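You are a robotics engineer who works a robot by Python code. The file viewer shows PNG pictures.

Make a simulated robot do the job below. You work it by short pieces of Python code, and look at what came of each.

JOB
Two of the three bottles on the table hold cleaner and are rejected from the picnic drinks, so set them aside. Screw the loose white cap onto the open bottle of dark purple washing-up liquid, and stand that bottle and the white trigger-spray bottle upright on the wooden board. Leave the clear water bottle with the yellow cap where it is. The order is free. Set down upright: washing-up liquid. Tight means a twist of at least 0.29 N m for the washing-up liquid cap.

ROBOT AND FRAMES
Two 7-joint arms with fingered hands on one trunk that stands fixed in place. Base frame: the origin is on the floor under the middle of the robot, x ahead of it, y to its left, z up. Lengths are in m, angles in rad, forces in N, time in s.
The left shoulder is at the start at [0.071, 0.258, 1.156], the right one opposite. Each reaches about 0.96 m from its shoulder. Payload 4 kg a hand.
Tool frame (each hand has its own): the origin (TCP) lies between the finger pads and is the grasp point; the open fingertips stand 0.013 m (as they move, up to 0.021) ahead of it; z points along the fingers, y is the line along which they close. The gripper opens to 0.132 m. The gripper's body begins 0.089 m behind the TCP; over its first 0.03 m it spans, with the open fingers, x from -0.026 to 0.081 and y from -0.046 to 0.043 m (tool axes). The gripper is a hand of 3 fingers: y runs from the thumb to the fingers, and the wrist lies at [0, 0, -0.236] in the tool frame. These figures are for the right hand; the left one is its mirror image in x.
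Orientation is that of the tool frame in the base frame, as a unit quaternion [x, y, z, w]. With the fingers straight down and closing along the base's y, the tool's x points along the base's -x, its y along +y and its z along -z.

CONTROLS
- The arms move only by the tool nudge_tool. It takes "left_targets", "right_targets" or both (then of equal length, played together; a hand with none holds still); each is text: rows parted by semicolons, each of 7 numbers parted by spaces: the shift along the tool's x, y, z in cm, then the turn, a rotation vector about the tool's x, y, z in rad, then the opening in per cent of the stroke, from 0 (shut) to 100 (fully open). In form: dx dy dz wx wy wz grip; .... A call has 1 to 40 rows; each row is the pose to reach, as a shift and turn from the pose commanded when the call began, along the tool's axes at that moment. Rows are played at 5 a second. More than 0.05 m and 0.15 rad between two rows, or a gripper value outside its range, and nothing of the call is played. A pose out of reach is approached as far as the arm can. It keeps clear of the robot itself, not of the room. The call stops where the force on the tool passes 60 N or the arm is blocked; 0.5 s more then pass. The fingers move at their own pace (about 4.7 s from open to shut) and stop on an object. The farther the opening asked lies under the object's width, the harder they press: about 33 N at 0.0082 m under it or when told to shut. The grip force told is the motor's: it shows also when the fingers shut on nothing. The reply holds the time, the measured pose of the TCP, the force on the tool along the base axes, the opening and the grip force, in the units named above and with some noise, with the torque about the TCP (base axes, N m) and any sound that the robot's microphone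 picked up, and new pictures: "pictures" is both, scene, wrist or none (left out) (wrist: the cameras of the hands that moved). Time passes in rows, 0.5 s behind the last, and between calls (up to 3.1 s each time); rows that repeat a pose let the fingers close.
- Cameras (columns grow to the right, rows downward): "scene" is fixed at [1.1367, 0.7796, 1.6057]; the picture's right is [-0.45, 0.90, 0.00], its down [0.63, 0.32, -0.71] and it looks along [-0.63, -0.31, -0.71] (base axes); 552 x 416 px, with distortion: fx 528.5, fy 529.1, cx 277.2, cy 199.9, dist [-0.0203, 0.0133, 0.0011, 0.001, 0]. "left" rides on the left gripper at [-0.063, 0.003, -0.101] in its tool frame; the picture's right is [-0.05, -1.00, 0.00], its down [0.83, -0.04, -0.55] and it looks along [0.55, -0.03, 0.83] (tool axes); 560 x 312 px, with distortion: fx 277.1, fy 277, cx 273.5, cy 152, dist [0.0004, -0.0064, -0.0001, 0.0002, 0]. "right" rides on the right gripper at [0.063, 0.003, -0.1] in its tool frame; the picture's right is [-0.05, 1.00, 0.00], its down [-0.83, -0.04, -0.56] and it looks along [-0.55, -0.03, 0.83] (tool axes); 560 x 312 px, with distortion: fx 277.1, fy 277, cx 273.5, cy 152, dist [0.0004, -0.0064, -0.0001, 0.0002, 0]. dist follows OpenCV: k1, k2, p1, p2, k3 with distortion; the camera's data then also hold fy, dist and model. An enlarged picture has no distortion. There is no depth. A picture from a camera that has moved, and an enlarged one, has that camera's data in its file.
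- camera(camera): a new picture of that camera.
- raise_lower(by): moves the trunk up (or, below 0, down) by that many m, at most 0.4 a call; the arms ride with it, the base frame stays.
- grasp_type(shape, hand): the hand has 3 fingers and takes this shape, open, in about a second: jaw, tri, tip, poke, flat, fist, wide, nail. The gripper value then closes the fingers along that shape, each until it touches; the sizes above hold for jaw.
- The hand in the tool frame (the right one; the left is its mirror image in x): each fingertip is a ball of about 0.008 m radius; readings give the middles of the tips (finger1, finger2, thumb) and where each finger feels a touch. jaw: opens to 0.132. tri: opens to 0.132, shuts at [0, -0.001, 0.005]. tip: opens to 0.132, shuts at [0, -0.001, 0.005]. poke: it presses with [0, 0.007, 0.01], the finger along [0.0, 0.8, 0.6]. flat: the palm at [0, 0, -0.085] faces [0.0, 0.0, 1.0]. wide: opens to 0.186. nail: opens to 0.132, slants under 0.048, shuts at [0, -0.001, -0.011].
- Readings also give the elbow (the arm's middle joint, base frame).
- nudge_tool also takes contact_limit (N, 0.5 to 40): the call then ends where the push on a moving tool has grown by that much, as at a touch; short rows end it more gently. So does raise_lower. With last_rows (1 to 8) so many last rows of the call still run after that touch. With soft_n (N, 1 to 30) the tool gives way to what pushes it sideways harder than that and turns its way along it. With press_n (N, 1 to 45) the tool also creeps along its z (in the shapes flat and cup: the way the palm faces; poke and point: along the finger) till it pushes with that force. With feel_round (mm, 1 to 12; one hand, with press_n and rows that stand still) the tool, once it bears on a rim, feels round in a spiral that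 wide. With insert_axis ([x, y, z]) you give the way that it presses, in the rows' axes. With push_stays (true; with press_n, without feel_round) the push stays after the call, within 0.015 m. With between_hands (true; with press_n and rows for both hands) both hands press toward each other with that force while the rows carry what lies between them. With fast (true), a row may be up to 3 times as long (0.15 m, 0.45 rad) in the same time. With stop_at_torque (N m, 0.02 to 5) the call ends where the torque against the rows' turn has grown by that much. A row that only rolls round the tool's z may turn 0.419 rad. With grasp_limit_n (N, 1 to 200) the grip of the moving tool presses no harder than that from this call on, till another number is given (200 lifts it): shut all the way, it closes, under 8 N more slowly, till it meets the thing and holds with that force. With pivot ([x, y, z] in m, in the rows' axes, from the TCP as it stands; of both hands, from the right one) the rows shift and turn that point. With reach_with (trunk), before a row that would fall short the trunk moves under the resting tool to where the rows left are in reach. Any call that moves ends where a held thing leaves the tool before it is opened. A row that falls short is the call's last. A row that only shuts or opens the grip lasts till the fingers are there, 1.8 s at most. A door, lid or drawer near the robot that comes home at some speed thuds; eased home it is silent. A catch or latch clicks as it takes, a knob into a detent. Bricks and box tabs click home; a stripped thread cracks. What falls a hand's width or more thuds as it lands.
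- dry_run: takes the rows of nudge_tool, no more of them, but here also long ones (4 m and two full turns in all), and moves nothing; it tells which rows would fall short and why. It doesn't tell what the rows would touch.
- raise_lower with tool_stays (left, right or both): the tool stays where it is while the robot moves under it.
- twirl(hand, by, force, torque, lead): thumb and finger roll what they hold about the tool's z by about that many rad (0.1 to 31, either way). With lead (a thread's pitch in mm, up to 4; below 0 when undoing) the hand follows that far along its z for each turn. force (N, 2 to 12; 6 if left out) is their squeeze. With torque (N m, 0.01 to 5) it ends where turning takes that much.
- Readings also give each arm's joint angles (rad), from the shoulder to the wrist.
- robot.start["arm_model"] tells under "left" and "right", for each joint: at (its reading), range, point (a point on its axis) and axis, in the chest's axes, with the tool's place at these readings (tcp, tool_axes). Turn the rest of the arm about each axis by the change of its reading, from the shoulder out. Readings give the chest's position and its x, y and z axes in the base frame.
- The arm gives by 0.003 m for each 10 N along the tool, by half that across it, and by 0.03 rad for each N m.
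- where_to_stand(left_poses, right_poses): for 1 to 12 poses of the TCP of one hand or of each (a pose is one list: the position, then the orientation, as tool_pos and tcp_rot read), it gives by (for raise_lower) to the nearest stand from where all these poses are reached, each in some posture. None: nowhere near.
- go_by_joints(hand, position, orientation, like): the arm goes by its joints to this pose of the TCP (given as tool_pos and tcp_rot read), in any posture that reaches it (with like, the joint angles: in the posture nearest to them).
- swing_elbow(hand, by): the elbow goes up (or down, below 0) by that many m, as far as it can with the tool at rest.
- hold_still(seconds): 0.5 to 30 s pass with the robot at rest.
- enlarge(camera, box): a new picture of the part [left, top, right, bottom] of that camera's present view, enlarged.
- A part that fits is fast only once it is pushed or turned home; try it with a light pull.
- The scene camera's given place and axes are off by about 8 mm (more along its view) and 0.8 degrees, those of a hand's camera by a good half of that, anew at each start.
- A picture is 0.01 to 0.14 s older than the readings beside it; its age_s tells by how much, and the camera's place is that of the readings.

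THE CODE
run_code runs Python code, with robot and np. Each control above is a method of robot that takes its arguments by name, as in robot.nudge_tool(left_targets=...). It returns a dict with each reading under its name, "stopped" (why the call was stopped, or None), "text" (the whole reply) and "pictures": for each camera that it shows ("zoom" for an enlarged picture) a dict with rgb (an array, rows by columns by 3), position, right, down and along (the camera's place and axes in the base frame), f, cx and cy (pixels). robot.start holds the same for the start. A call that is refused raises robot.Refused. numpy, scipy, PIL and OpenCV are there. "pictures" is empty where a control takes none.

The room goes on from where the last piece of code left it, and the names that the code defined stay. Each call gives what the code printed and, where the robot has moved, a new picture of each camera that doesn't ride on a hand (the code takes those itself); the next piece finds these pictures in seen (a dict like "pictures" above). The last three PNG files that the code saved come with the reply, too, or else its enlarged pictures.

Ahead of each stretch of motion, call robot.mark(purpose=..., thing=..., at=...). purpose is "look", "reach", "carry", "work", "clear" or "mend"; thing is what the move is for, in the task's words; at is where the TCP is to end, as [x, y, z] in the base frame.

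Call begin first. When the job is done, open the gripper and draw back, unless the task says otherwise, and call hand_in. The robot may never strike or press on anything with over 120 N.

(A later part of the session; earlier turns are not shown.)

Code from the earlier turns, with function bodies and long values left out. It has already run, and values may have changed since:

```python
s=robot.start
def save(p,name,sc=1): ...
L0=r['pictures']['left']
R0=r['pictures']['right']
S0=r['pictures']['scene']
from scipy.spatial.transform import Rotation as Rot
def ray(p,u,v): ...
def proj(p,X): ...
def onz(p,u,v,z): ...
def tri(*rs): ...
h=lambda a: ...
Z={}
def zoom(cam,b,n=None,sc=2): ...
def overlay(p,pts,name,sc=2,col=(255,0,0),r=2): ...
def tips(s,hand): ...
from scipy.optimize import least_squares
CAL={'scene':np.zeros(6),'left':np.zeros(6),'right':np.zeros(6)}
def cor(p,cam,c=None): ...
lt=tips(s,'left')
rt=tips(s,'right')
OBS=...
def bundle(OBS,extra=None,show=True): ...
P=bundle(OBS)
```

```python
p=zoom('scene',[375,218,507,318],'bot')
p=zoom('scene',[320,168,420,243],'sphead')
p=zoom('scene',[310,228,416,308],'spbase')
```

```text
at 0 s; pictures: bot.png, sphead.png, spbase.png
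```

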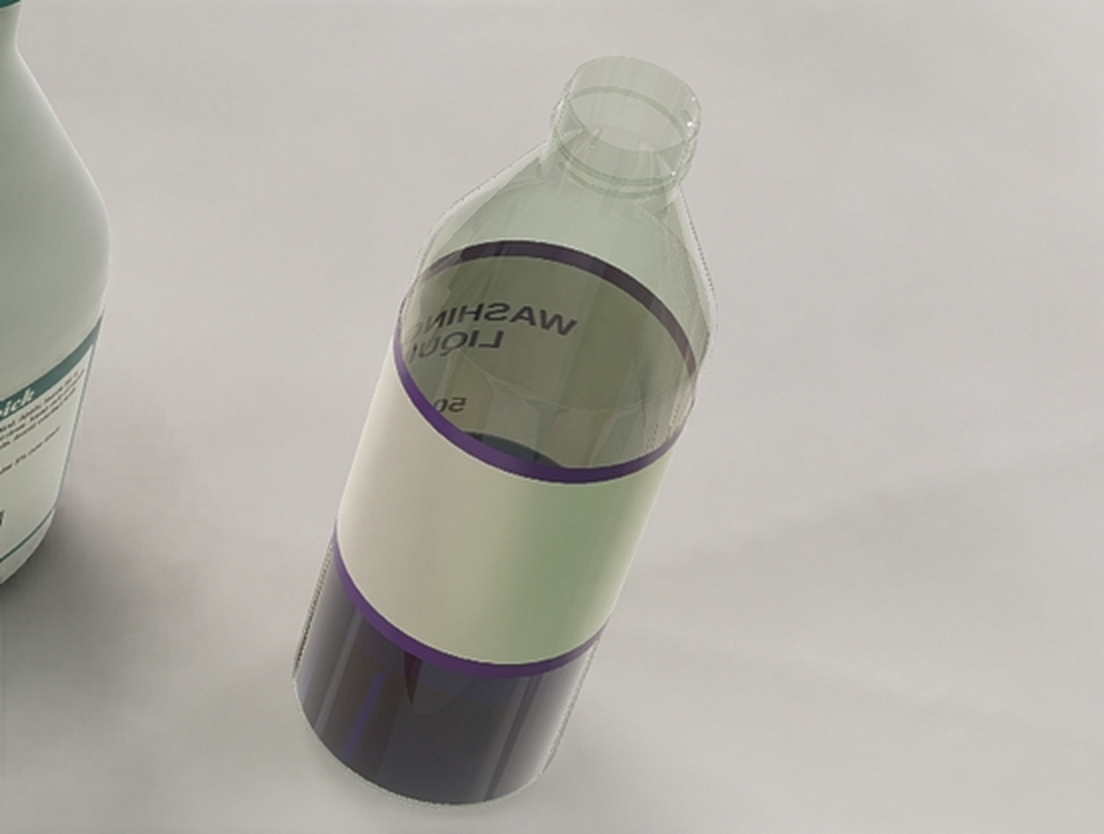

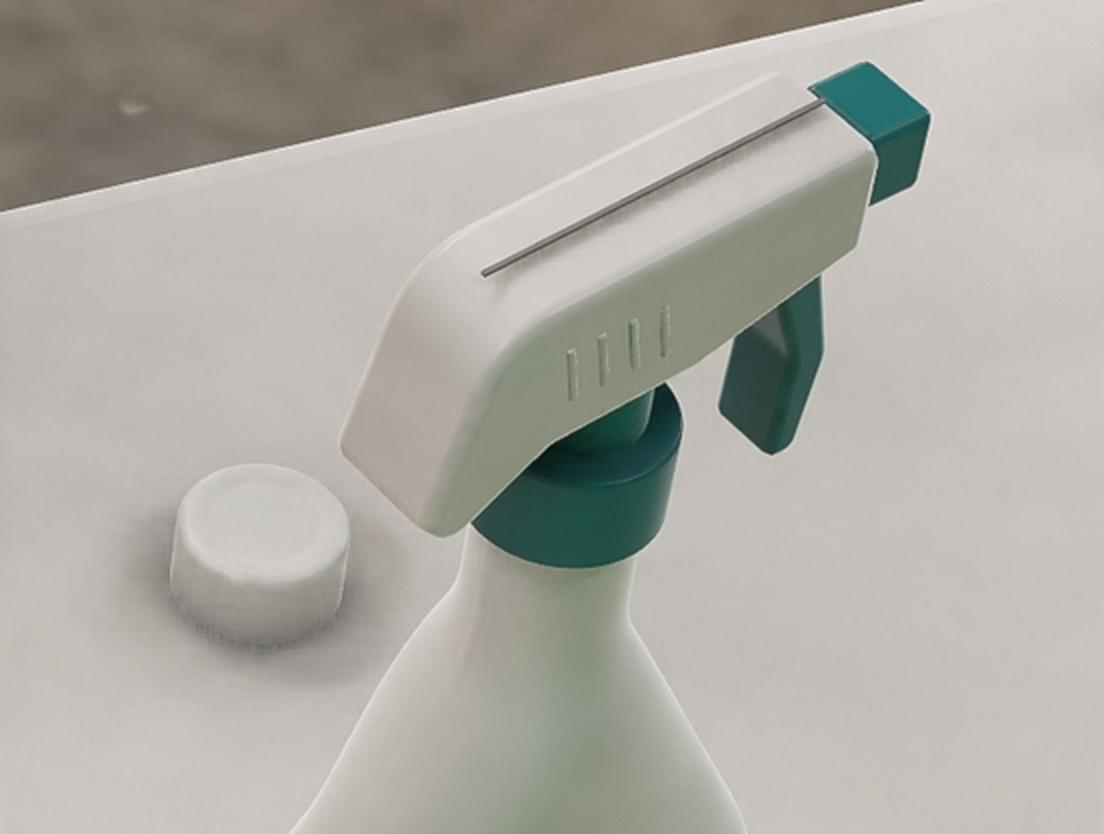

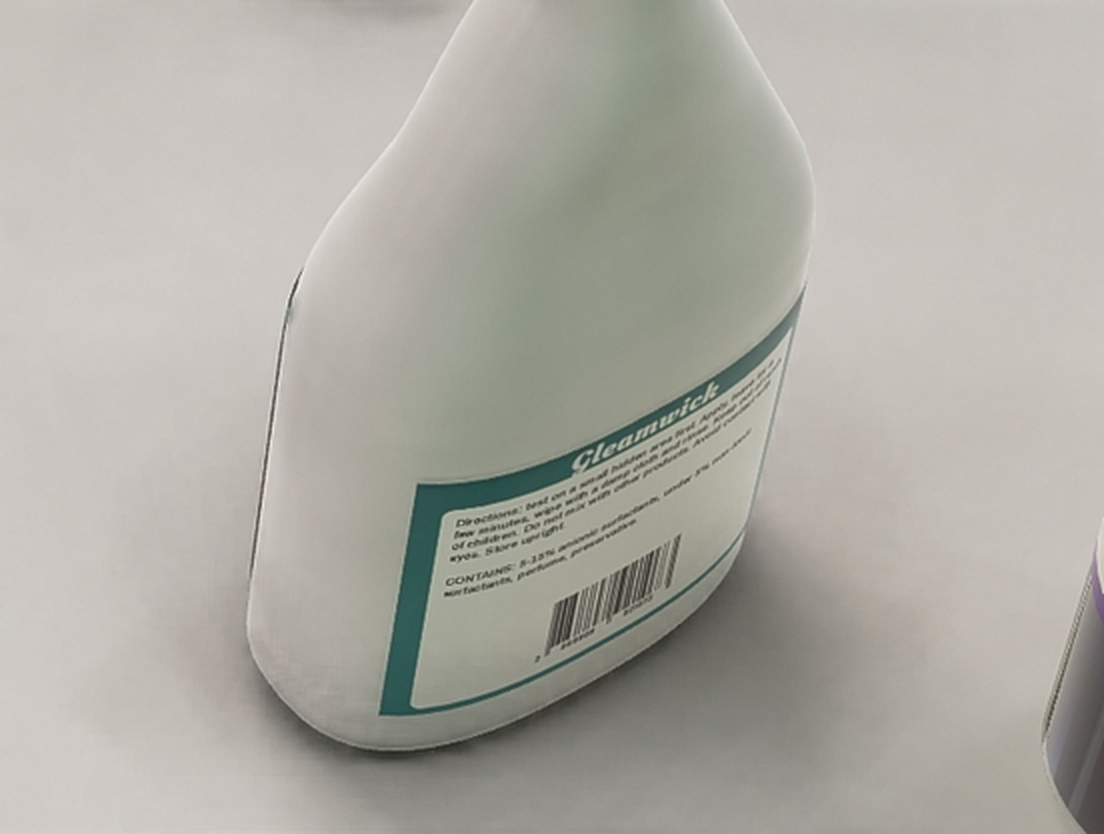

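```python
def ringres(p,pts,c,z,r):
    return [np.linalg.norm(onz(p,h(u),h(v),z)[:2]-c)-r for u,v in pts]
def ring(c,z,r,n=48):
    a=np.linspace(0,2*np.pi,n,endpoint=False); return np.c_[c[0]+r*np.cos(a),c[1]+r*np.sin(a),np.full(n,z)]
pc=cor(Z['sphead'],'scene'); pl=cor(Z['lcap'],'left')
capbot=[(170,582),(183,615),(215,638),(258,646),(300,638),(330,620),(343,595)]
capbotL=[(570,134),(520,146),(630,148),(675,190),(701,260)]
r=least_squares(lambda x:ringres(pc,capbot,P['cap'][:2],x[0],x[1])+ringres(pl,capbotL,P['cap'][:2],x[0],x[1]),[.74,.017]); print('cap bottom z,r',r.x,r.fun)
ZT=0.742
pb=cor(Z['bot'],'scene'); pn=cor(Z['neck'],'scene')
base=[(296,700),(315,740),(360,780),(410,801),(460,807),(505,798),(538,777)]
labtop=[(515,240),(465,248),(430,266),(570,247),(630,275),(675,320),(400,345),(425,395),(480,441),(530,461),(575,468),(630,461),(665,442)]
labbot=[(335,570),(362,617),(410,654),(460,673),(510,678),(560,669),(590,648)]
neck=[(535,182),(470,194),(435,222),(600,190),(660,220),(700,265),(716,315),(428,290),(470,350),(520,380),(590,393),(650,386),(695,360)]
def f(x):
    c=x[:2]; return ringres(pb,base,c,ZT+.002,x[2]-.0012)+ringres(pb,labtop,c,x[3],x[2])+ringres(pb,labbot,c,x[4],x[2])+ringres(pn,neck,c,x[5],x[6])
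r=least_squares(f,[.45,.78,.03,.87,.8,.93,.013]); print('bottle',r.x,r.fun); B=r.x
overlay(pb,np.vstack([ring(B,ZT,B[2]),ring(B,B[3],B[2]),ring(B,B[4],B[2]),ring(B,B[5],B[6]),ring(B,B[3]+.022,B[2])]),'o1.png')
ps=cor(Z['spbase'],'scene')
bs=np.array([onz(ps,h(u),h(v),ZT+.003) for u,v in [(249,645),(275,695),(330,738),(380,750),(450,742),(540,710),(620,668),(700,610),(738,560)]]); print(bs)
for z in (0.96,.98,1.0,1.02):
    a=onz(pc,h(484),h(272),z); b=onz(pc,h(824),h(101),z); print(z,a,b,np.degrees(np.arctan2(*(b-a)[[1,0]])),np.linalg.norm(b-a))
colb=[(472,520),(495,547),(530,563),(570,569),(620,561),(655,538),(667,515)]
for z in (.9,.92,.93,.94,.96):
    r=least_squares(lambda x:ringres(pc,colb,x[:2],z,x[2]),list(onz(pc,h(570),h(500),z)[:2])+[.015]); print(z,r.x)
S=cor(S0,'scene')
for n,(u,v) in dict(green_l=(797,770),green_t=(930,661),green_tl=(840,685),green_r=(1040,700),foil=(1066,550),foil2=(1100,670),blue=(603,788),plate=(280,718),plateR=(372,800),edge1=(300,453),edge2=(1000,289),stain=(520,460)).items(): print(n,onz(S,h(u),h(v),ZT+.01))
```

```text
cap bottom z,r [0.7426 0.0174] [-0.0006 -0.      0.0003 -0.     -0.0002  0.0005  0.0009 -0.0002 -0.0001
 -0.0001 -0.0002 -0.0001]
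bottle [0.4589 0.7758 0.0312 0.8715 0.7962 0.9498 0.0132] [ 0.0004  0.0003 -0.0001 -0.0004 -0.0002  0.0001  0.0005 -0.     -0.0002
 -0.0001  0.0002 -0.     -0.0004 -0.     -0.0002 -0.0001 -0.0001  0.0001
  0.0001 -0.0001  0.0003  0.0002 -0.0001 -0.0002 -0.0002  0.0003  0.
 -0.0002 -0.0001 -0.0002  0.0002  0.0002 -0.0001  0.0001 -0.0003  0.0002
  0.0003 -0.     -0.0001 -0.0001]
[[0.5142 0.6049 0.745 ]
 [0.5228 0.6136 0.745 ]
 [0.5272 0.6265 0.745 ]
 [0.5255 0.6358 0.745 ]
 [0.5179 0.6469 0.745 ]
 [0.5034 0.6596 0.745 ]
 [0.4874 0.6699 0.745 ]
 [0.4677 0.6791 0.745 ]
 [0.453  0.6818 0.745 ]]
0.96 [0.448  0.6162 0.96  ] [0.3833 0.6525 0.96  ] 150.67368137667873 0.07415050773143589
0.98 [0.4691 0.6212 0.98  ] [0.4065 0.6564 0.98  ] 150.67368137667876 0.07184329863206189
1.0 [0.4902 0.6262 1.    ] [0.4296 0.6603 1.    ] 150.6736813766788 0.0695360895326879
1.02 [0.5114 0.6312 1.02  ] [0.4528 0.6642 1.02  ] 150.67368137667881 0.0672288804333139
0.9 [0.4304 0.6316 0.0175]
0.92 [0.4503 0.6358 0.017 ]
0.93 [0.4602 0.6378 0.0167]
0.94 [0.4701 0.6399 0.0165]
0.96 [0.4899 0.6441 0.016 ]
green_l [0.6531 0.7786 0.752 ]
green_t [0.4949 0.857  0.752 ]
green_tl [0.5568 0.7892 0.752 ]
green_r [0.4908 0.9547 0.752 ]
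foil [0.3028 0.953  0.752 ]
foil2 [0.4339 0.9998 0.752 ]
blue [0.7416 0.6375 0.752 ]
plate [0.8114 0.3563 0.752 ]
plateR [0.8376 0.4701 0.752 ]
edge1 [0.5433 0.1816 0.752 ]
edge2 [-0.1055  0.8187  0.752 ]
stain [0.4435 0.4016 0.752 ]
at 0 s; pictures: o1.png
```

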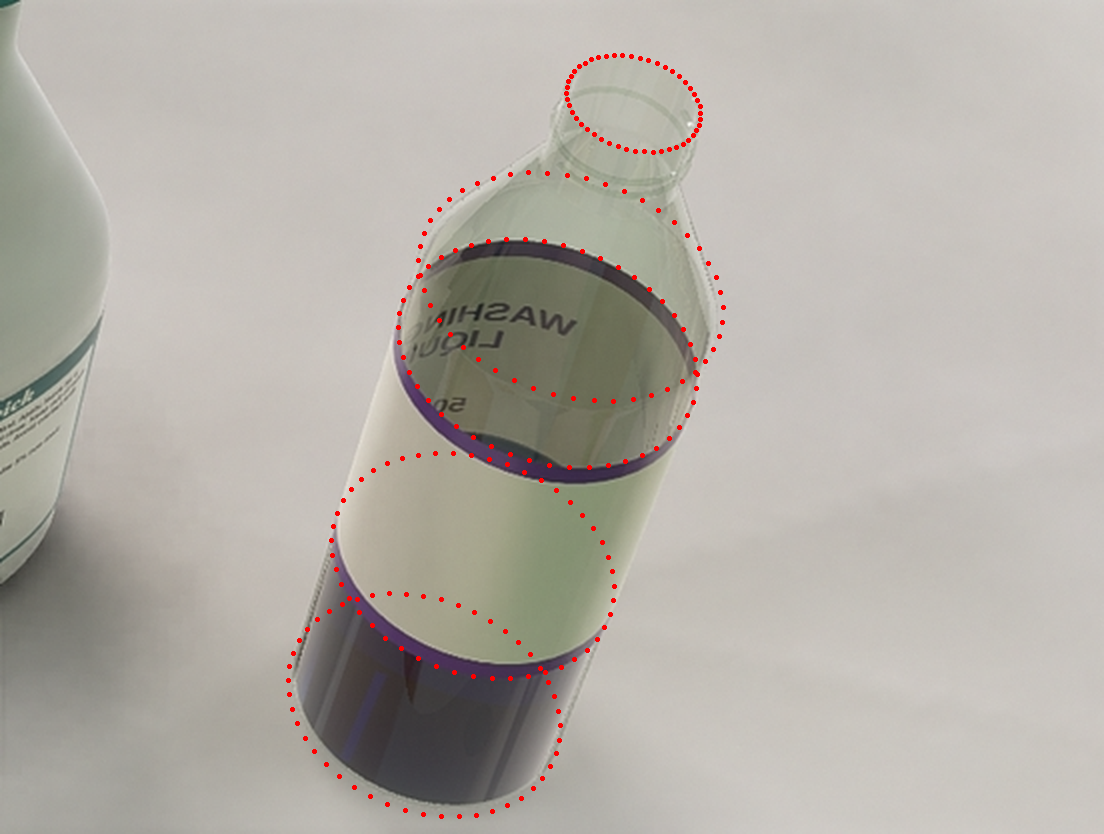

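```python
from scipy.interpolate import CubicSpline, PchipInterpolator
from scipy.spatial.transform import Slerp
ST=dict(s)
def upd(r):
    for k,v in r.items():
        if k not in('pictures',): ST[k]=v
    return r
def pose(hand): return np.array(ST[hand+'_tool_pos'],float),Rot.from_quat(ST[hand+'_tcp_rot'])
def down(yaw): return Rot.from_euler('z',yaw,degrees=True)*Rot.from_quat([0,1,0,0])
def side(az,pitch=0):
    a=np.radians(az);t=np.radians(pitch)
    z=np.array([np.cos(a)*np.cos(t),np.sin(a)*np.cos(t),-np.sin(t)]); y=np.array([np.sin(a),-np.cos(a),0]); x=np.cross(y,z)
    return Rot.from_matrix(np.c_[x,y,z])
def path(p0,R0,g0,wps,v=.04,w=.135,n=None,blend=.03):
    """wps: list of (pos,Rot,grip). Rounded corners, eased ends."""
    Ps=[p0]+[np.array(a[0],float) for a in wps]; Rs=[R0]+[a[1] for a in wps]; Gs=[g0]+[a[2] for a in wps]
    d=[max(np.linalg.norm(Ps[i+1]-Ps[i])/v,(Rs[i].inv()*Rs[i+1]).magnitude()/w,.05) for i in range(len(wps))]
    T=np.r_[0,np.cumsum(d)]; sl=Slerp(T,Rot.concatenate(Rs)); Ps=np.array(Ps)
    if n is None: n=int(np.ceil(T[-1]))+2
    sp=np.minimum(1,np.minimum(np.arange(1,n+1),np.arange(n,0,-1))/3.); ts=np.cumsum(sp)/sp.sum()*T[-1]
    out=[]
    for t in ts:
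        t=min(t,T[-1]); b=min(blend/v,t,T[-1]-t); tt=np.linspace(t-b,t+b,9).clip(0,T[-1])
        out.append((np.array([np.interp(tt,T,Ps[:,k]).mean() for k in range(3)]),sl(tt).mean(),float(np.interp(t,T,Gs))))
    return out
def rows(p0,R0,traj):
    return '; '.join(' '.join('%.4f'%x for x in np.r_[R0.inv().apply(p-p0)*100,(R0.inv()*R).as_rotvec(),g]) for p,R,g in traj)
G={'left':100.,'right':100.}
def rep(r,hands=('left',)):
    print('t',r.get('time'),'stopped',r.get('stopped'))
    for k,v in r.items():
        if any(k.startswith(hd) for hd in hands): print('  ',k,v)
def go(hand,wps,v=.04,w=.135,n=None,blend=.03,hold=0,pictures='none',quiet=False,**kw):
    p0,R0=pose(hand); tr=path(p0,R0,G[hand],wps,v,w,n,blend); tr+=tr[-1:]*hold
    r=upd(robot.nudge_tool(**{hand+'_targets':rows(p0,R0,tr)},pictures=pictures,**kw)); G[hand]=tr[-1][2]
    if not quiet: rep(r,(hand,))
    return r
def dry(hand,wps):
    p0,R0=pose(hand); r=robot.dry_run(**{hand+'_targets':rows(p0,R0,[(np.array(a,float),b,c) for a,b,c in wps])}); print(r['text']); return r
def onplane(p,u,v,n,d):
    o,w=ray(p,u,v); n=np.array(n,float); return o+w*(d-o@n)/(w@n)
nn=np.array([.4897,.8719,0]); aa=np.array([-.8719,.4897,0])
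for u,v in [(555,441),(855,250),(540,320),(872,155),(450,535)]:
    X=onplane(pc,h(u),h(v),nn,.791+.013); print(X,X@aa)
print('width',[onz(pc,h(u),h(v),1.004)@nn for u,v in [(777,72),(872,152)]])
r=dry('left',[([.473,.641,1.06],down(-29.3),55),([.473,.641,.993],down(-29.3),55),([.473,.641,1.06],down(-29.3),55),([.731,.263,1.06],down(-29.3),55),([.731,.263,1.013],down(-29.3),55),([.72,.27,1.08],down(-29.3),55),([.459,.776,1.02],down(50),55),([.459,.776,.945],down(50),55),([.568,.313,1.0],down(90),55),([.327,.551,.9],down(170),55),([.327,.551,.758],down(170),55)])
print(r.keys())
bp=np.array([.568,.313,.87]); Rr=side(49,0)
r=dry('right',[(bp-Rr.apply([0,0,.1]),Rr,100),(bp,Rr,100)])
```

```text
[0.4971 0.6429 0.9777] -0.11859503082258603
[0.4447 0.6723 0.986 ] -0.05852852102844873
[0.5041 0.639  1.0075] -0.12666106218054096
[0.4457 0.6718 1.0065] -0.05962359889105543
[0.5141 0.6334 0.9684] -0.1380406947191769
width [np.float64(0.7799629332500037), np.float64(0.8017465524015793)]
every row is in reach
left fingertips at the last pose, as now bent (base frame): [[0.302, 0.48, 0.753], [0.325, 0.476, 0.753], [0.34, 0.625, 0.754]]
dict_keys(['stopped', 'text', 'every row is in reach', 'left fingertips at the last pose, as now bent (base frame)', 'pictures'])
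every row is in reach
right fingertips at the last pose, as now bent (base frame): [[0.625, 0.268, 0.883], [0.625, 0.268, 0.859], [0.512, 0.364, 0.871]]
at 0 s; pictures: scene
```

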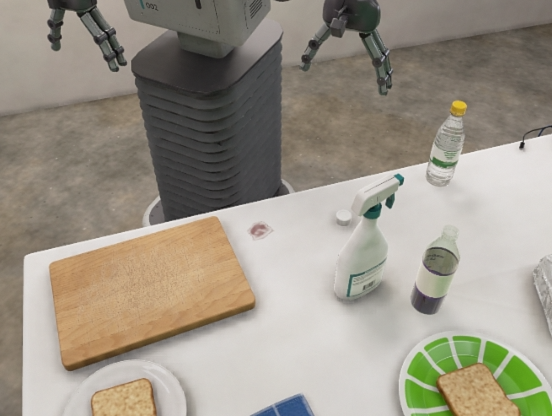

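```python
robot.mark(purpose='reach',thing='white trigger-spray bottle',at=[.473,.641,.992])
r=go('left',[([.455,.625,1.085],down(-26),68),([.473,.641,1.045],down(-29.3),58)],v=.03,pictures='both')
L1=r['pictures']['left']; s1=dict(ST)
ridge=np.array([onz(pc,h(484),h(272),1.007),onz(pc,h(824),h(101),1.007)])
overlay(cor(L1,'left'),np.vstack([ridge,P['cap'],P['ycap'],ring(B,B[5],B[6],16)]),'l.png')
p=zoom('scene',[300,80,500,230],'lh1'); overlay(cor(p,'scene'),tips(ST,'left'),'lh1.png'); print(proj(cor(p,'scene'),tips(ST,'left'))*2)
```

```text
t 3.0 stopped None
   left_tool_pos [0.4738, 0.6392, 1.0481]
   left_tcp_rot [0.252, 0.968, 0.001, 0.002]
   left_ft_force [0.2, 0.7, 0.1]
   left_torque [-0.01, -0.02, -0.02]
   left_grip_width 0.0762
   left_grip_force 0.0
   left_shape jaw
   left_fingertips [[-0.0121, 0.045, 0.0048], [0.0119, 0.0463, 0.0046], [-0.0001, -0.0473, 0.004]]
   left_joint angles [0.222, 1.96, -0.155, 1.347, -1.168, 1.541, -2.346]
   left_elbow [0.0942, 0.574, 1.2807]
   left joints allow a turn about the tool's z of [0.698, -5.76]
[[505.7606 597.5201]
 [570.7942 567.8798]
 [324.4894 409.1739]]
at 3 s; pictures: scene, l.png, lh1.png
```

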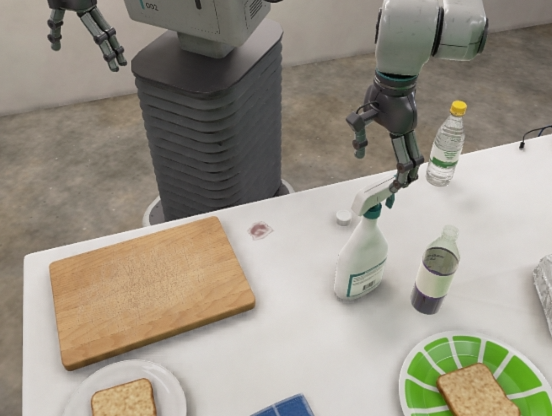

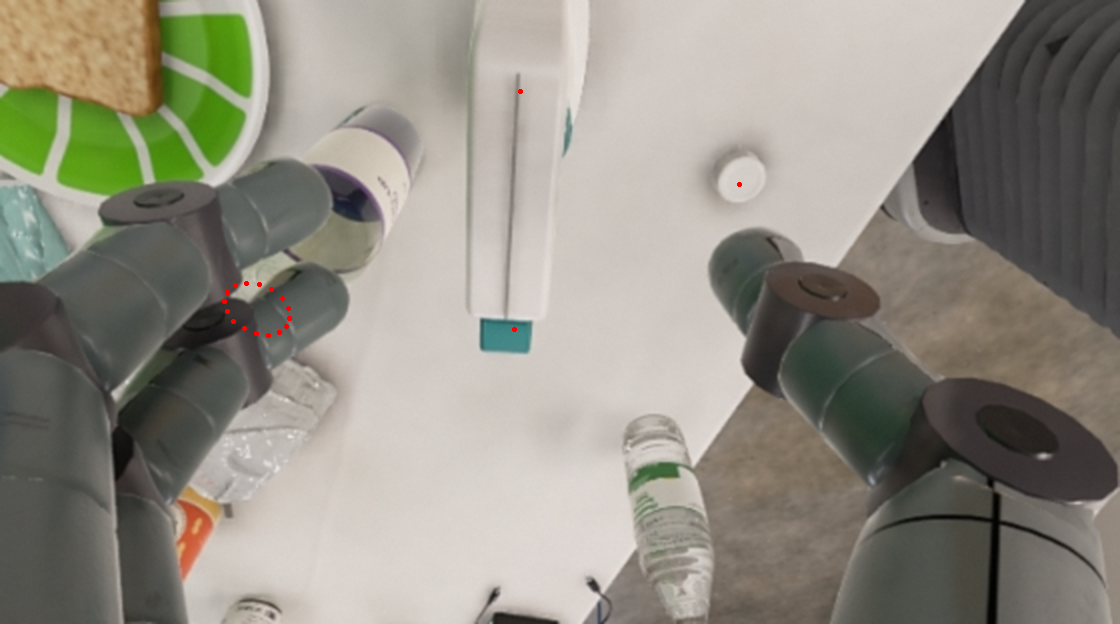

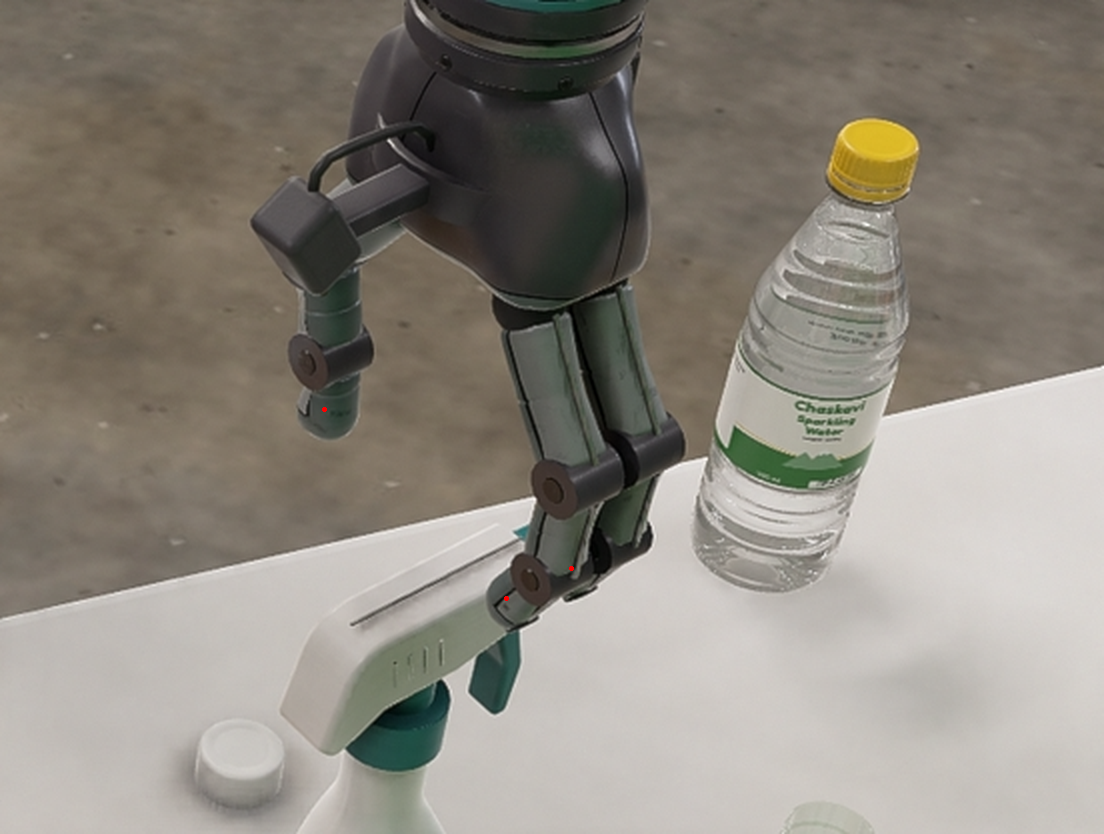

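```python
p=zoom('left',[220,20,400,170],'l1a')
p=zoom('left',[100,40,260,150],'l1b')
p=zoom('left',[240,200,420,305],'l1c')
print(Z['l1a']['position'],L1['position'],Z['l1a']['along'],L1['along'])
r=robot.camera(camera='left'); print(r['text'])
```

```text
[0.5276 0.612  1.1468] [0.5276 0.612  1.1468] [-0.4921  0.2453 -0.8353] [-0.4921  0.2453 -0.8353]
taken
at 3 s; pictures: l1a.png, l1b.png, l1c.png
```

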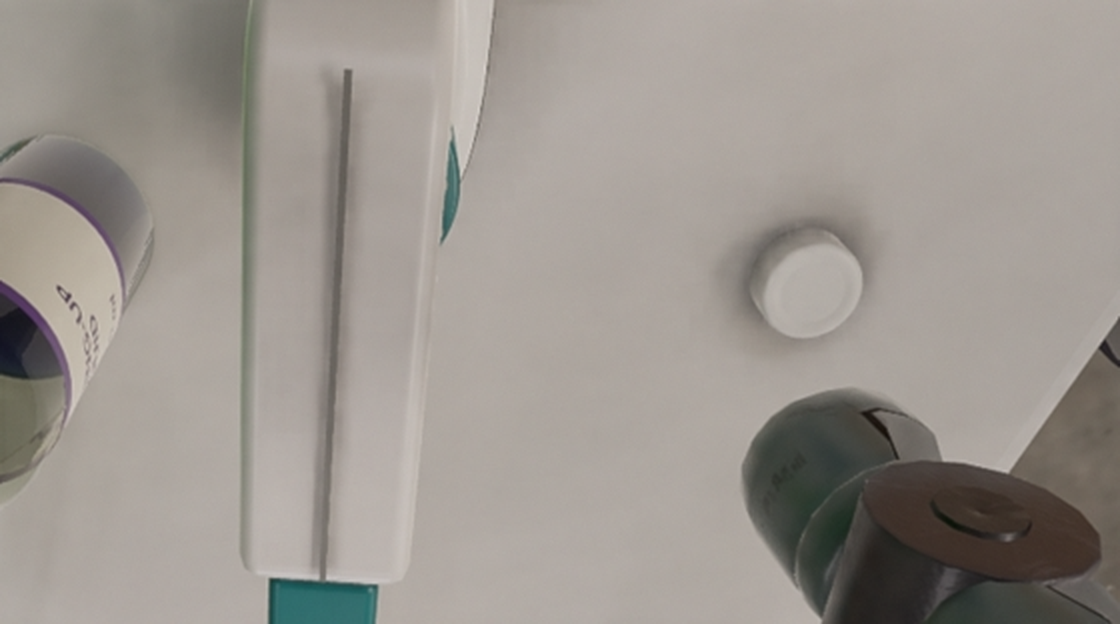

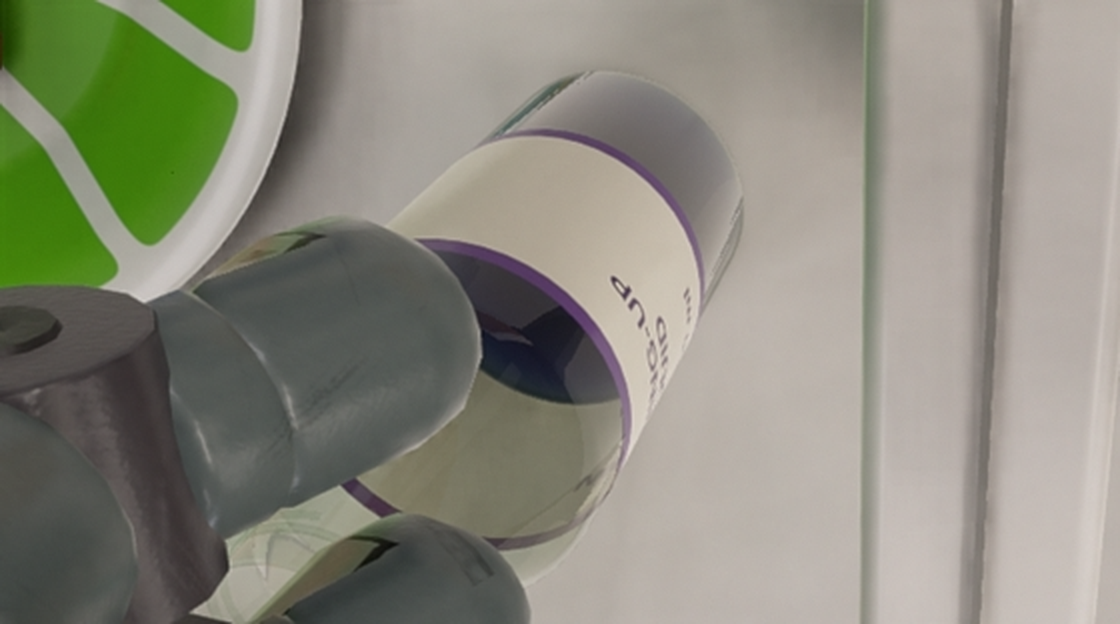

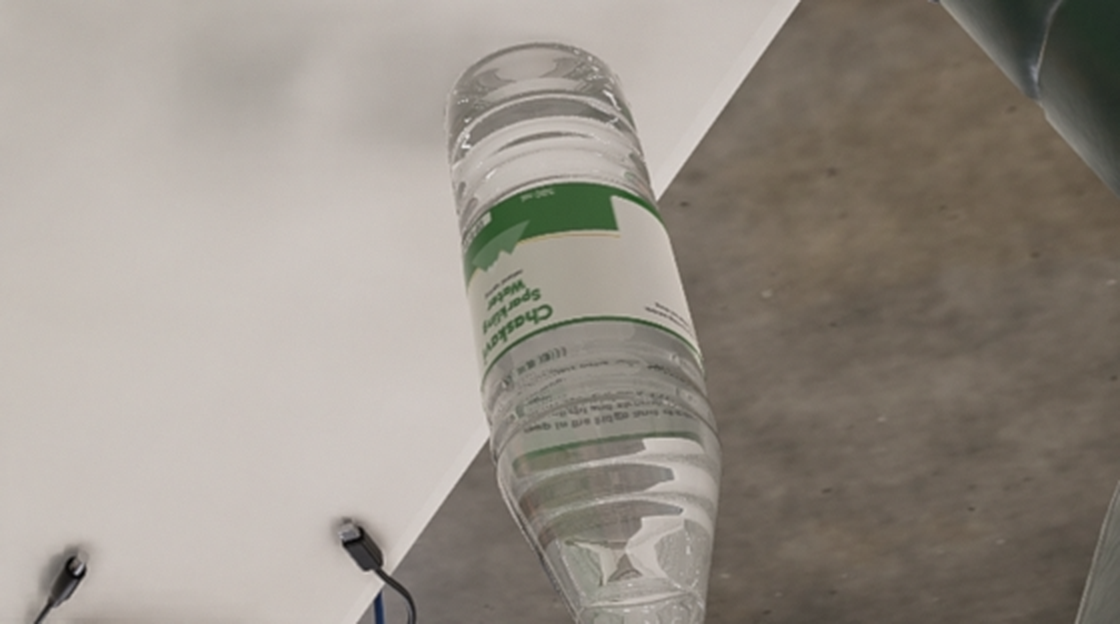

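```python
lt1=tips(s1,'left')
OBS=[o if not(o[0]!='scene' and not isinstance(o[4],str)) else o[:5]+(.003,) for o in OBS]
OBS+=[('left',Z['l1a'],810,291,'cap',.001),('left',Z['l1a'],348,70,'r1',.0007),('left',Z['l1a'],323,580,'r2',.0007),
('scene',Z['sphead'],484,272,'r1',.0005),('scene',Z['sphead'],824,101,'r2',.0005),
('left',Z['l1c'],617,229,'lab',.001),('left',Z['l1c'],347,531,'plug',.002),('scene',Z['lh1'],327,411,lt1[2],.001),('scene',Z['lh1'],514,603,lt1[0],.0015)]
P=bundle(OBS)
pb=cor(Z['bot'],'scene'); pn=cor(Z['neck'],'scene'); plb=cor(Z['l1b'],'left')
ltop=[(440,251),(500,267),(560,304),(605,357),(622,410),(595,488),(545,528),(500,538),(358,481),(400,511)]
lbot=[(530,129),(580,134),(640,163),(685,215),(704,275)]
def f(x):
    c=x[:2]; return ringres(pb,base,c,x[7]+.002,x[2]-.0012)+ringres(pb,labtop,c,x[3],x[2])+ringres(pb,labbot,c,x[4],x[2])+ringres(pn,neck,c,x[5],x[6])+ringres(plb,ltop,c,x[3],x[2])+ringres(plb,lbot,c,x[4],x[2])
r=least_squares(f,[.45,.78,.03,.87,.8,.93,.013,.74]); print('bottle',r.x,np.abs(r.fun).max()); B=r.x
print(P['r1']@nn,P['r2']@nn,P['r1']@aa,P['r2']@aa, np.degrees(np.arctan2(*(P['r2']-P['r1'])[[1,0]])))
pc=cor(Z['sphead'],'scene')
for z in (.94,.945,.95):
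    r=least_squares(lambda x:ringres(pc,colb,x[:2],z,x[2]),list(onz(pc,h(570),h(500),z)[:2])+[.015]); print(z,r.x,r.x[:2]@nn[:2],r.x[:2]@aa[:2])
```

```text
scene [ 0.0149  0.006  -0.0049  0.001  -0.0044  0.0098] [0.0039 0.0036 0.0017 0.0036 0.0036 0.0023]
left [-0.0054  0.0046  0.0122  0.0035  0.002   0.006 ] [0.0038 0.004  0.0035 0.0015 0.0011 0.0017]
right [-0.0005 -0.0016  0.0025  0.0018  0.0043  0.006 ] [0.0053 0.005  0.0048 0.0019 0.0017 0.0021]
c1 [0.7244 0.0681 0.7613] [0.002  0.0026 0.0032]
c2 [0.883  0.2494 0.7615] [0.0021 0.0025 0.0033]
c3 [0.6171 0.4812 0.7611] [0.0025 0.0019 0.0032]
c4 [0.4585 0.3017 0.7613] [0.0034 0.0026 0.0033]
cap [0.3247 0.5497 0.7591] [0.002  0.0012 0.0027]
lab [0.1139 0.6833 0.823 ] [0.0038 0.0018 0.0033]
plug [-0.1201  0.871   0.7462] [0.0075 0.0035 0.0053]
r1 [0.5008 0.6279 1.01  ] [0.0017 0.0008 0.0019]
r2 [0.4444 0.662  1.0128] [0.0022 0.0008 0.0021]
tc [ 0.721  -0.0167  0.7358] [0.0029 0.0039 0.005 ]
toast [0.901  0.3297 0.7589] [0.0024 0.0027 0.0043]
ycap [0.0926 0.7059 0.9596] [0.0041 0.0018 0.0029]
res [0.7 0.6 0.6 0.5 0.8 0.4 0.9 0.6 0.5 0.5 0.4 1.1 0.2 0.2 0.3 0.3 0.2 0.2
 0.1 0.4 0.1 0.1 0.5 0.6 0.6 0.7 0.2 0.2 0.3 0.3 0.  0.5 0.2 0.1 0.2 0.1
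 0.4 0.2 0.1 1.2]
bottle [0.459  0.7743 0.0306 0.8707 0.7953 0.95   0.0132 0.7416] 0.003107395276312156
0.7926850988216335 0.7947870712359096 -0.12916709114536723 -0.06328909725989693 148.8518679893105
0.94 [0.4699 0.6391 0.0164] 0.7873839302195881 -0.09672293403710765
0.945 [0.4749 0.6402 0.0163] 0.7907172269316924 -0.10054627804945984
0.95 [0.4798 0.6412 0.0162] 0.7940505236435202 -0.10436962206164657
at 3 s; pictures: none, as the robot has not moved
```

```python
SP=np.array([.4775,.642,.994]); Rs=down(-30.3)
robot.mark(purpose='reach',thing='white trigger-spray bottle',at=SP.tolist())
p0,R0_=pose('left'); tr=path(p0,R0_,G['left'],[(SP,Rs,36)],v=.015)
tr+=[(SP,Rs,g) for g in (28,20,0,0)]
r=upd(robot.nudge_tool(left_targets=rows(p0,R0_,tr),pictures='both')); G['left']=0; rep(r)
save(r['pictures']['left'],'l.png',2); p=zoom('scene',[290,130,490,310],'t')
```

```text
t 6.6 stopped None
   left_tool_pos [0.4757, 0.6417, 0.9912]
   left_tcp_rot [0.262, 0.965, 0.001, 0.002]
   left_ft_force [-0.3, -0.7, -0.1]
   left_mean force [0.06, 0.23, 0.01]
   left_torque [0.03, 0.0, -0.05]
   left_grip_width 0.0231
   left_grip_force 33.4
   left_shape jaw
   left_fingertips [[-0.0117, 0.0192, 0.0041], [0.0119, 0.0197, 0.0043], [0.0002, -0.0162, 0.0025]]
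   left_touch [[-0.011, 0.0136, 0.004], [0.0115, 0.0137, 0.0048], [0.0008, -0.0103, 0.0032]]
   left_joint angles [0.182, 1.913, -0.199, 1.372, -1.196, 1.447, -2.354]
   left_elbow [0.103, 0.5806, 1.2673]
   left joints allow a turn about the tool's z of [0.524, -5.76]
at 7 s; pictures: scene, l.png, t.png
```

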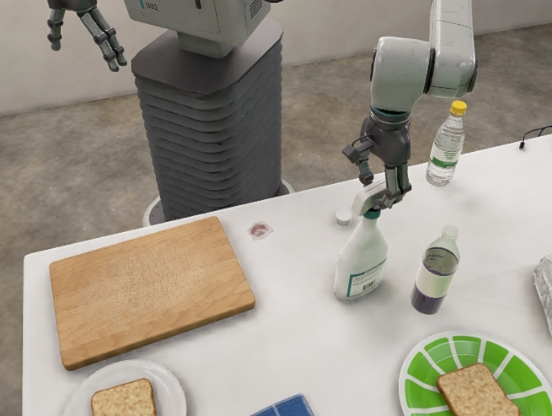

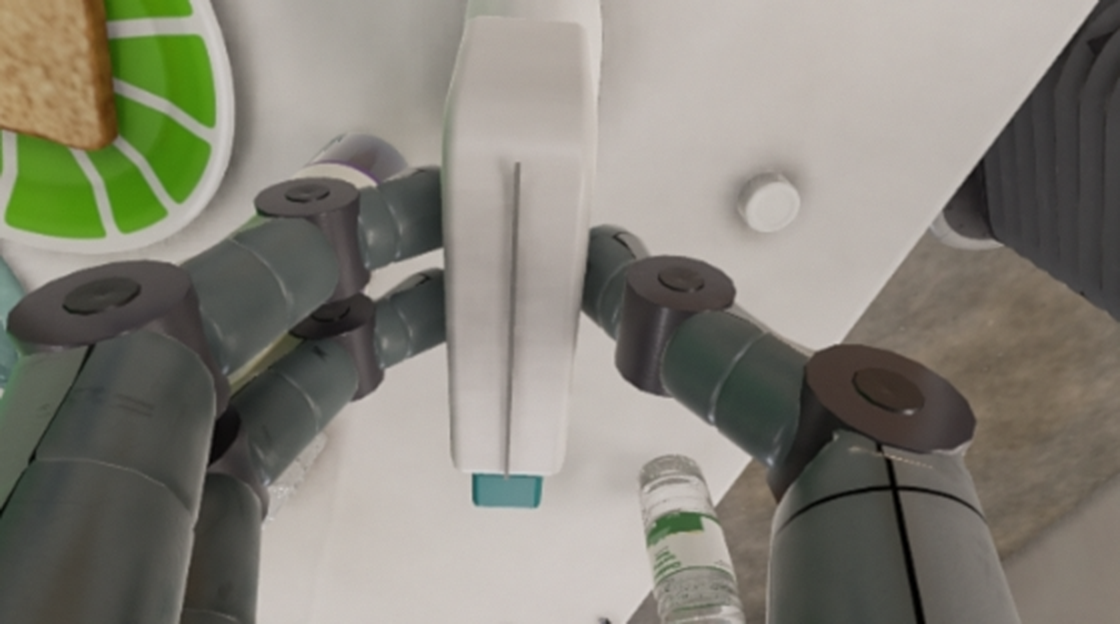

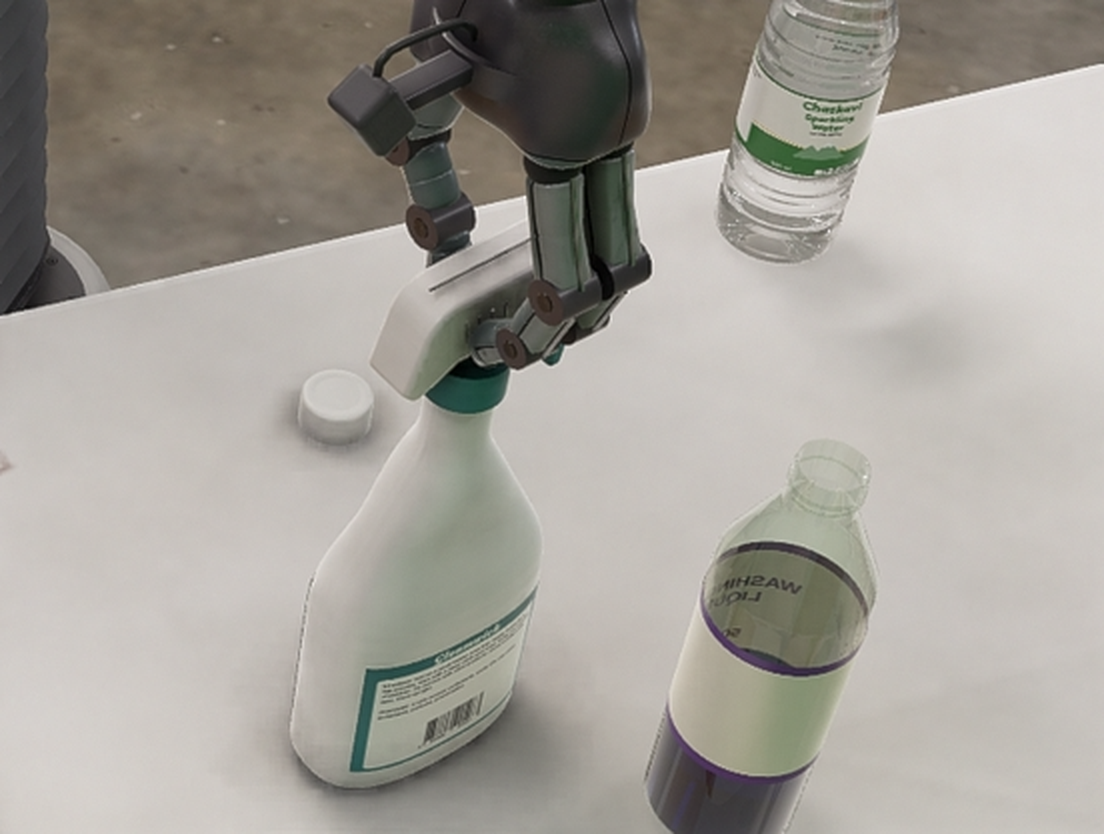

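```python
EXP={'left':pose('left'),'right':pose('right')}
def run(hand,tr,pictures='none',quiet=False,**kw):
    p0,R0=EXP[hand]
    r=upd(robot.nudge_tool(**{hand+'_targets':rows(p0,R0,tr)},pictures=pictures,**kw)); G[hand]=tr[-1][2]
    EXP[hand]=pose(hand) if (r['stopped'] or 'press_n' in kw) else (np.array(tr[-1][0]),tr[-1][1])
    if not quiet: rep(r,(hand,))
    return r
def plan(hand,wps,**k): return path(*EXP[hand],G[hand],wps,**k)
def go(hand,wps,v=.04,w=.135,n=None,blend=.03,hold=0,**kw):
    tr=plan(hand,wps,v=v,w=w,n=n,blend=blend); return run(hand,tr+tr[-1:]*hold,**kw)
SPT=np.array([.718,.234,1.011])
robot.mark(purpose='carry',thing='white trigger-spray bottle',at=SPT.tolist())
r=go('left',[([.479,.636,1.045],down(-29),0)],v=.014,pictures='both')
save(r['pictures']['left'],'l.png',1)
```

```text
t 8.4 stopped None
   left_tool_pos [0.4799, 0.638, 1.0456]
   left_tcp_rot [0.253, 0.968, -0.002, -0.002]
   left_ft_force [0.0, 0.0, -8.3]
   left_torque [0.0, 0.0, 0.0]
   left_grip_width 0.0233
   left_grip_force 33.3
   left_shape jaw
   left_fingertips [[-0.0119, 0.0179, 0.0037], [0.0119, 0.0197, 0.0043], [0.0002, -0.0162, 0.0025]]
   left_touch [[-0.0103, 0.0132, 0.0035], [0.012, 0.0136, 0.0038], [-0.0012, -0.01, 0.0028]]
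   left_joint angles [0.157, 1.977, -0.117, 1.33, -1.141, 1.532, -2.349]
   left_elbow [0.1064, 0.573, 1.2852]
   left joints allow a turn about the tool's z of [0.698, -5.76]
at 8 s; pictures: scene, l.png
```

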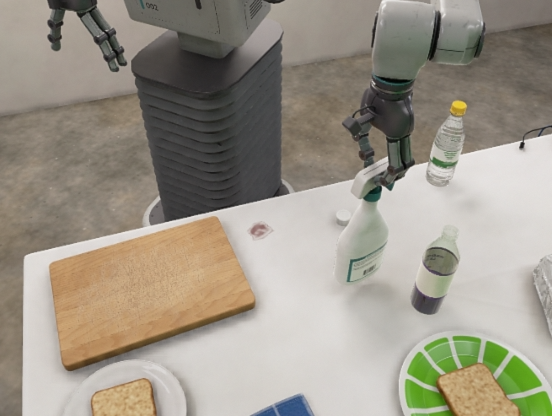

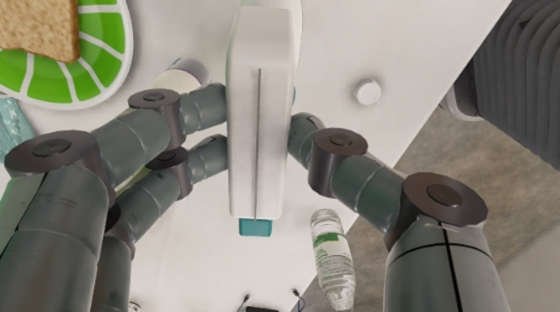

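```python
r=go('left',[([.706,.254,1.048],down(36),0),([.718,.234,1.024],down(40),0)],v=.03,n=22,pictures='none')
if not r['stopped']:
    r=go('left',[([.718,.234,1.002],down(40),0)],v=.003,contact_limit=6,pictures='both')
    save(r['pictures']['left'],'l.png',1); p=zoom('scene',[0,130,260,325],'t')
```

```text
t 13.1 stopped None
   left_tool_pos [0.6985, 0.2629, 1.0422]
   left_tcp_rot [-0.299, 0.954, -0.002, -0.002]
   left_ft_force [0.3, 0.2, -8.1]
   left_torque [0.0, 0.03, -0.01]
   left_grip_width 0.0233
   left_grip_force 32.9
   left_shape jaw
   left_fingertips [[-0.0119, 0.0179, 0.0037], [0.0119, 0.0197, 0.0043], [0.0002, -0.0162, 0.0025]]
   left_touch [[-0.0116, 0.0131, 0.004], [0.0124, 0.0145, 0.0037], [0.0003, -0.0114, 0.003]]
   left_joint angles [-1.164, 2.539, 1.515, 0.965, -1.457, 1.728, -0.597]
   left_elbow [0.3633, 0.4243, 1.221]
   left hand out of reach, approached as far as the arm can row 20 (row 20: joint 1, 2 at its end (1 is at the shoulder); short by 0.017 m and 0.035 rad)
   left joints allow a turn about the tool's z of [2.269, -3.491]
t 15.7 stopped stopped in row 10 (left hand): the force on the tool changed by as much as was asked; the commanded pose now lies on the row's line, as far along as the tool got
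   left_tool_pos [0.6991, 0.2619, 1.0251]
   left_tcp_rot [-0.299, 0.954, -0.001, -0.003]
   left_ft_force [-0.6, 0.3, -3.7]
   left_torque [-0.02, -0.01, 0.01]
   left_grip_width 0.0233
   left_grip_force 32.9
   left_shape jaw
   left_fingertips [[-0.0119, 0.0179, 0.0037], [0.0119, 0.0197, 0.0043], [0.0002, -0.0162, 0.0025]]
   left_touch [[-0.0114, 0.0132, 0.0032], [0.0121, 0.0144, 0.0036], [0.0003, -0.0095, 0.0028]]
   left_joint angles [-1.089, 2.543, 1.312, 0.983, -1.318, 1.632, -0.606]
   left_elbow [0.3578, 0.4257, 1.2343]
   left joints allow a turn about the tool's z of [2.269, -3.491]
at 16 s; pictures: scene, l.png, t.png
```

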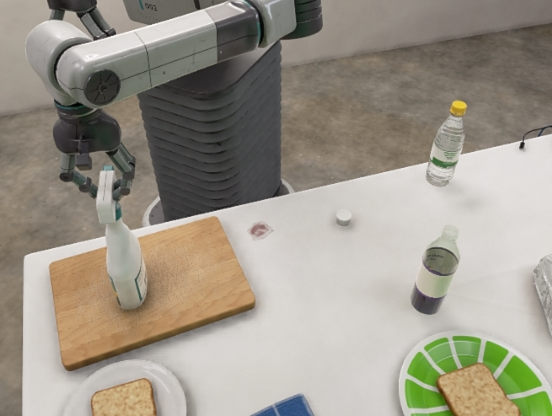

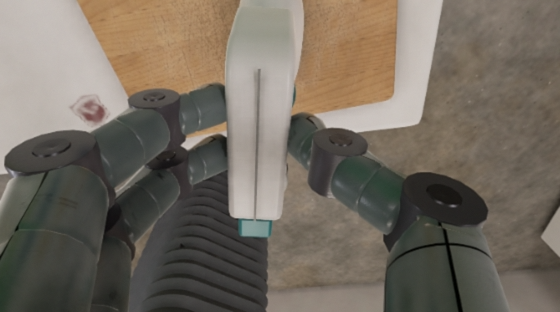

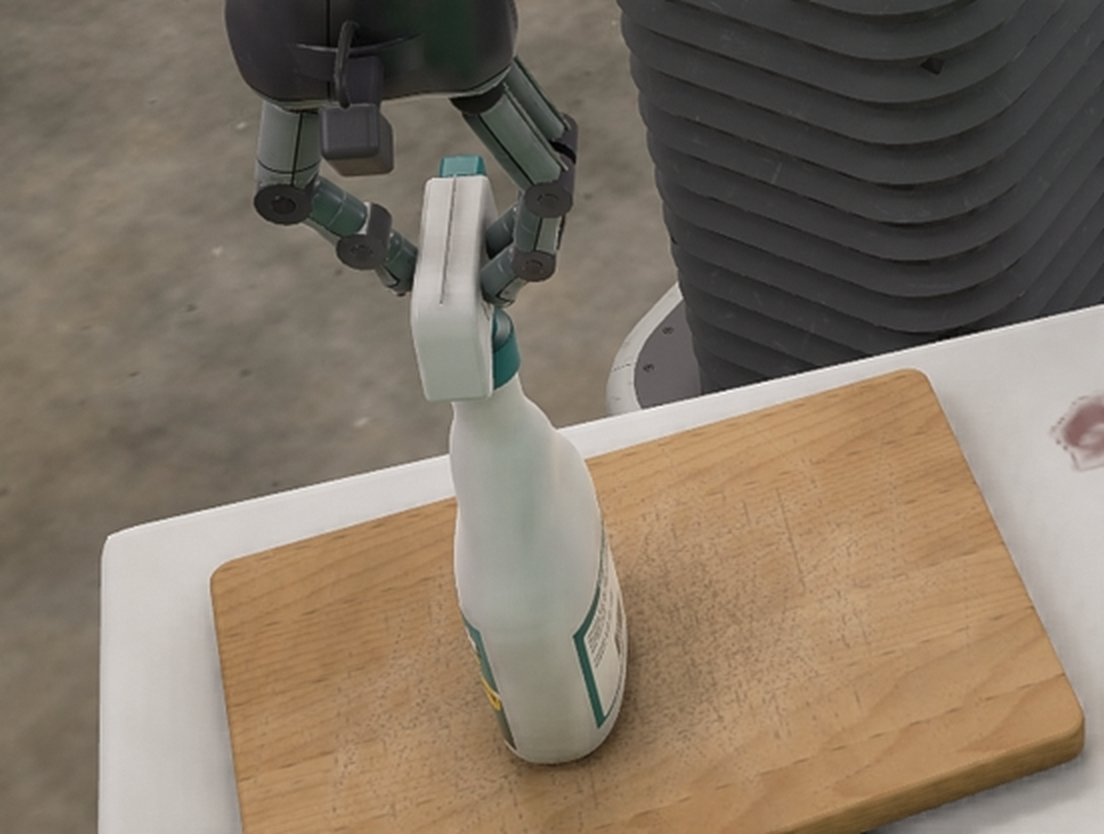

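```python
print(r['text'])
r=upd(robot.hold_still(seconds=0.5)); print(r['text'])
```

```text
time: 15.7
left_tool_pos: [0.6991, 0.2619, 1.0251]
left_tcp_rot: [-0.299, 0.954, -0.001, -0.003]
left_ft_force: [-0.6, 0.3, -3.7]
left_torque: [-0.02, -0.01, 0.01]
left_grip_width: 0.0233
left_grip_force: 32.9
left_shape: jaw
left_fingertips: [[-0.0119, 0.0179, 0.0037], [0.0119, 0.0197, 0.0043], [0.0002, -0.0162, 0.0025]]
left_touch: [[-0.0114, 0.0132, 0.0032], [0.0121, 0.0144, 0.0036], [0.0003, -0.0095, 0.0028]]
left_joint angles: [-1.089, 2.543, 1.312, 0.983, -1.318, 1.632, -0.606]
left_elbow: [0.3578, 0.4257, 1.2343]
right_tool_pos: [0.4864, 0.0645, 1.1128]
right_tcp_rot: [0.0, 1.0, -0.001, -0.001]
right_ft_force: [-0.3, 0.4, 0.1]
right_torque: [0.0, -0.01, 0.04]
right_grip_width: 0.132
right_grip_force: 0.1
right_shape: jaw
right_fingertips: [[0.012, 0.0738, 0.005], [-0.0112, 0.0749, 0.0052], [0.0002, -0.0749, 0.004]]
right_joint angles: [1.915, 0.182, -1.22, 1.745, 1.801, -1.911, 0.059]
right_elbow: [0.4035, -0.2916, 1.2187]
left joints allow a turn about the tool's z of: [2.269, -3.491]
trunk travel left (down, up): [-0.193, 0.269]
chest position: [0.0383, 0.001, 1.1625]
chest axes: [[0.9819, -0.0003, -0.1896], [0.0, 1.0, -0.0015], [0.1896, 0.0015, 0.9819]]
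stopped in row 10 (left hand): the force on the tool changed by as much as was asked; the commanded pose now lies on the row's line, as far along as the tool got
time: 16.2
left_tool_pos: [0.699, 0.2617, 1.0251]
left_tcp_rot: [-0.299, 0.954, -0.001, -0.003]
left_ft_force: [-0.1, 0.1, -4.7]
left_mean force: [0.08, -0.3, -5.07]
left_torque: [0.03, -0.02, -0.01]
left_grip_width: 0.0233
left_grip_force: 32.6
left_shape: jaw
left_fingertips: [[-0.0119, 0.0179, 0.0037], [0.0119, 0.0197, 0.0043], [0.0002, -0.0162, 0.0025]]
left_touch: [[-0.0109, 0.0134, 0.0037], [0.0117, 0.0138, 0.0034], [0.0004, -0.0101, 0.0025]]
left_joint angles: [-1.089, 2.543, 1.312, 0.983, -1.318, 1.632, -0.606]
left_elbow: [0.3584, 0.4241, 1.2403]
right_tool_pos: [0.4864, 0.0642, 1.1131]
right_tcp_rot: [0.0, 1.0, -0.001, 0.0]
right_ft_force: [0.2, -0.6, 0.1]
right_mean force: [0.23, -0.12, -0.02]
right_torque: [0.04, 0.03, 0.01]
right_grip_width: 0.132
right_grip_force: 0.0
right_shape: jaw
right_fingertips: [[0.012, 0.0738, 0.005], [-0.0112, 0.0749, 0.0052], [0.0002, -0.0749, 0.004]]
right_joint angles: [1.915, 0.183, -1.22, 1.747, 1.801, -1.911, 0.059]
right_elbow: [0.4035, -0.2916, 1.2187]
trunk travel left (down, up): [-0.193, 0.269]
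chest position: [0.0382, 0.0009, 1.1625]
chest axes: [[0.9819, -0.0003, -0.1896], [0.0, 1.0, -0.0014], [0.1896, 0.0014, 0.9819]]
at 16 s; pictures: scene
```

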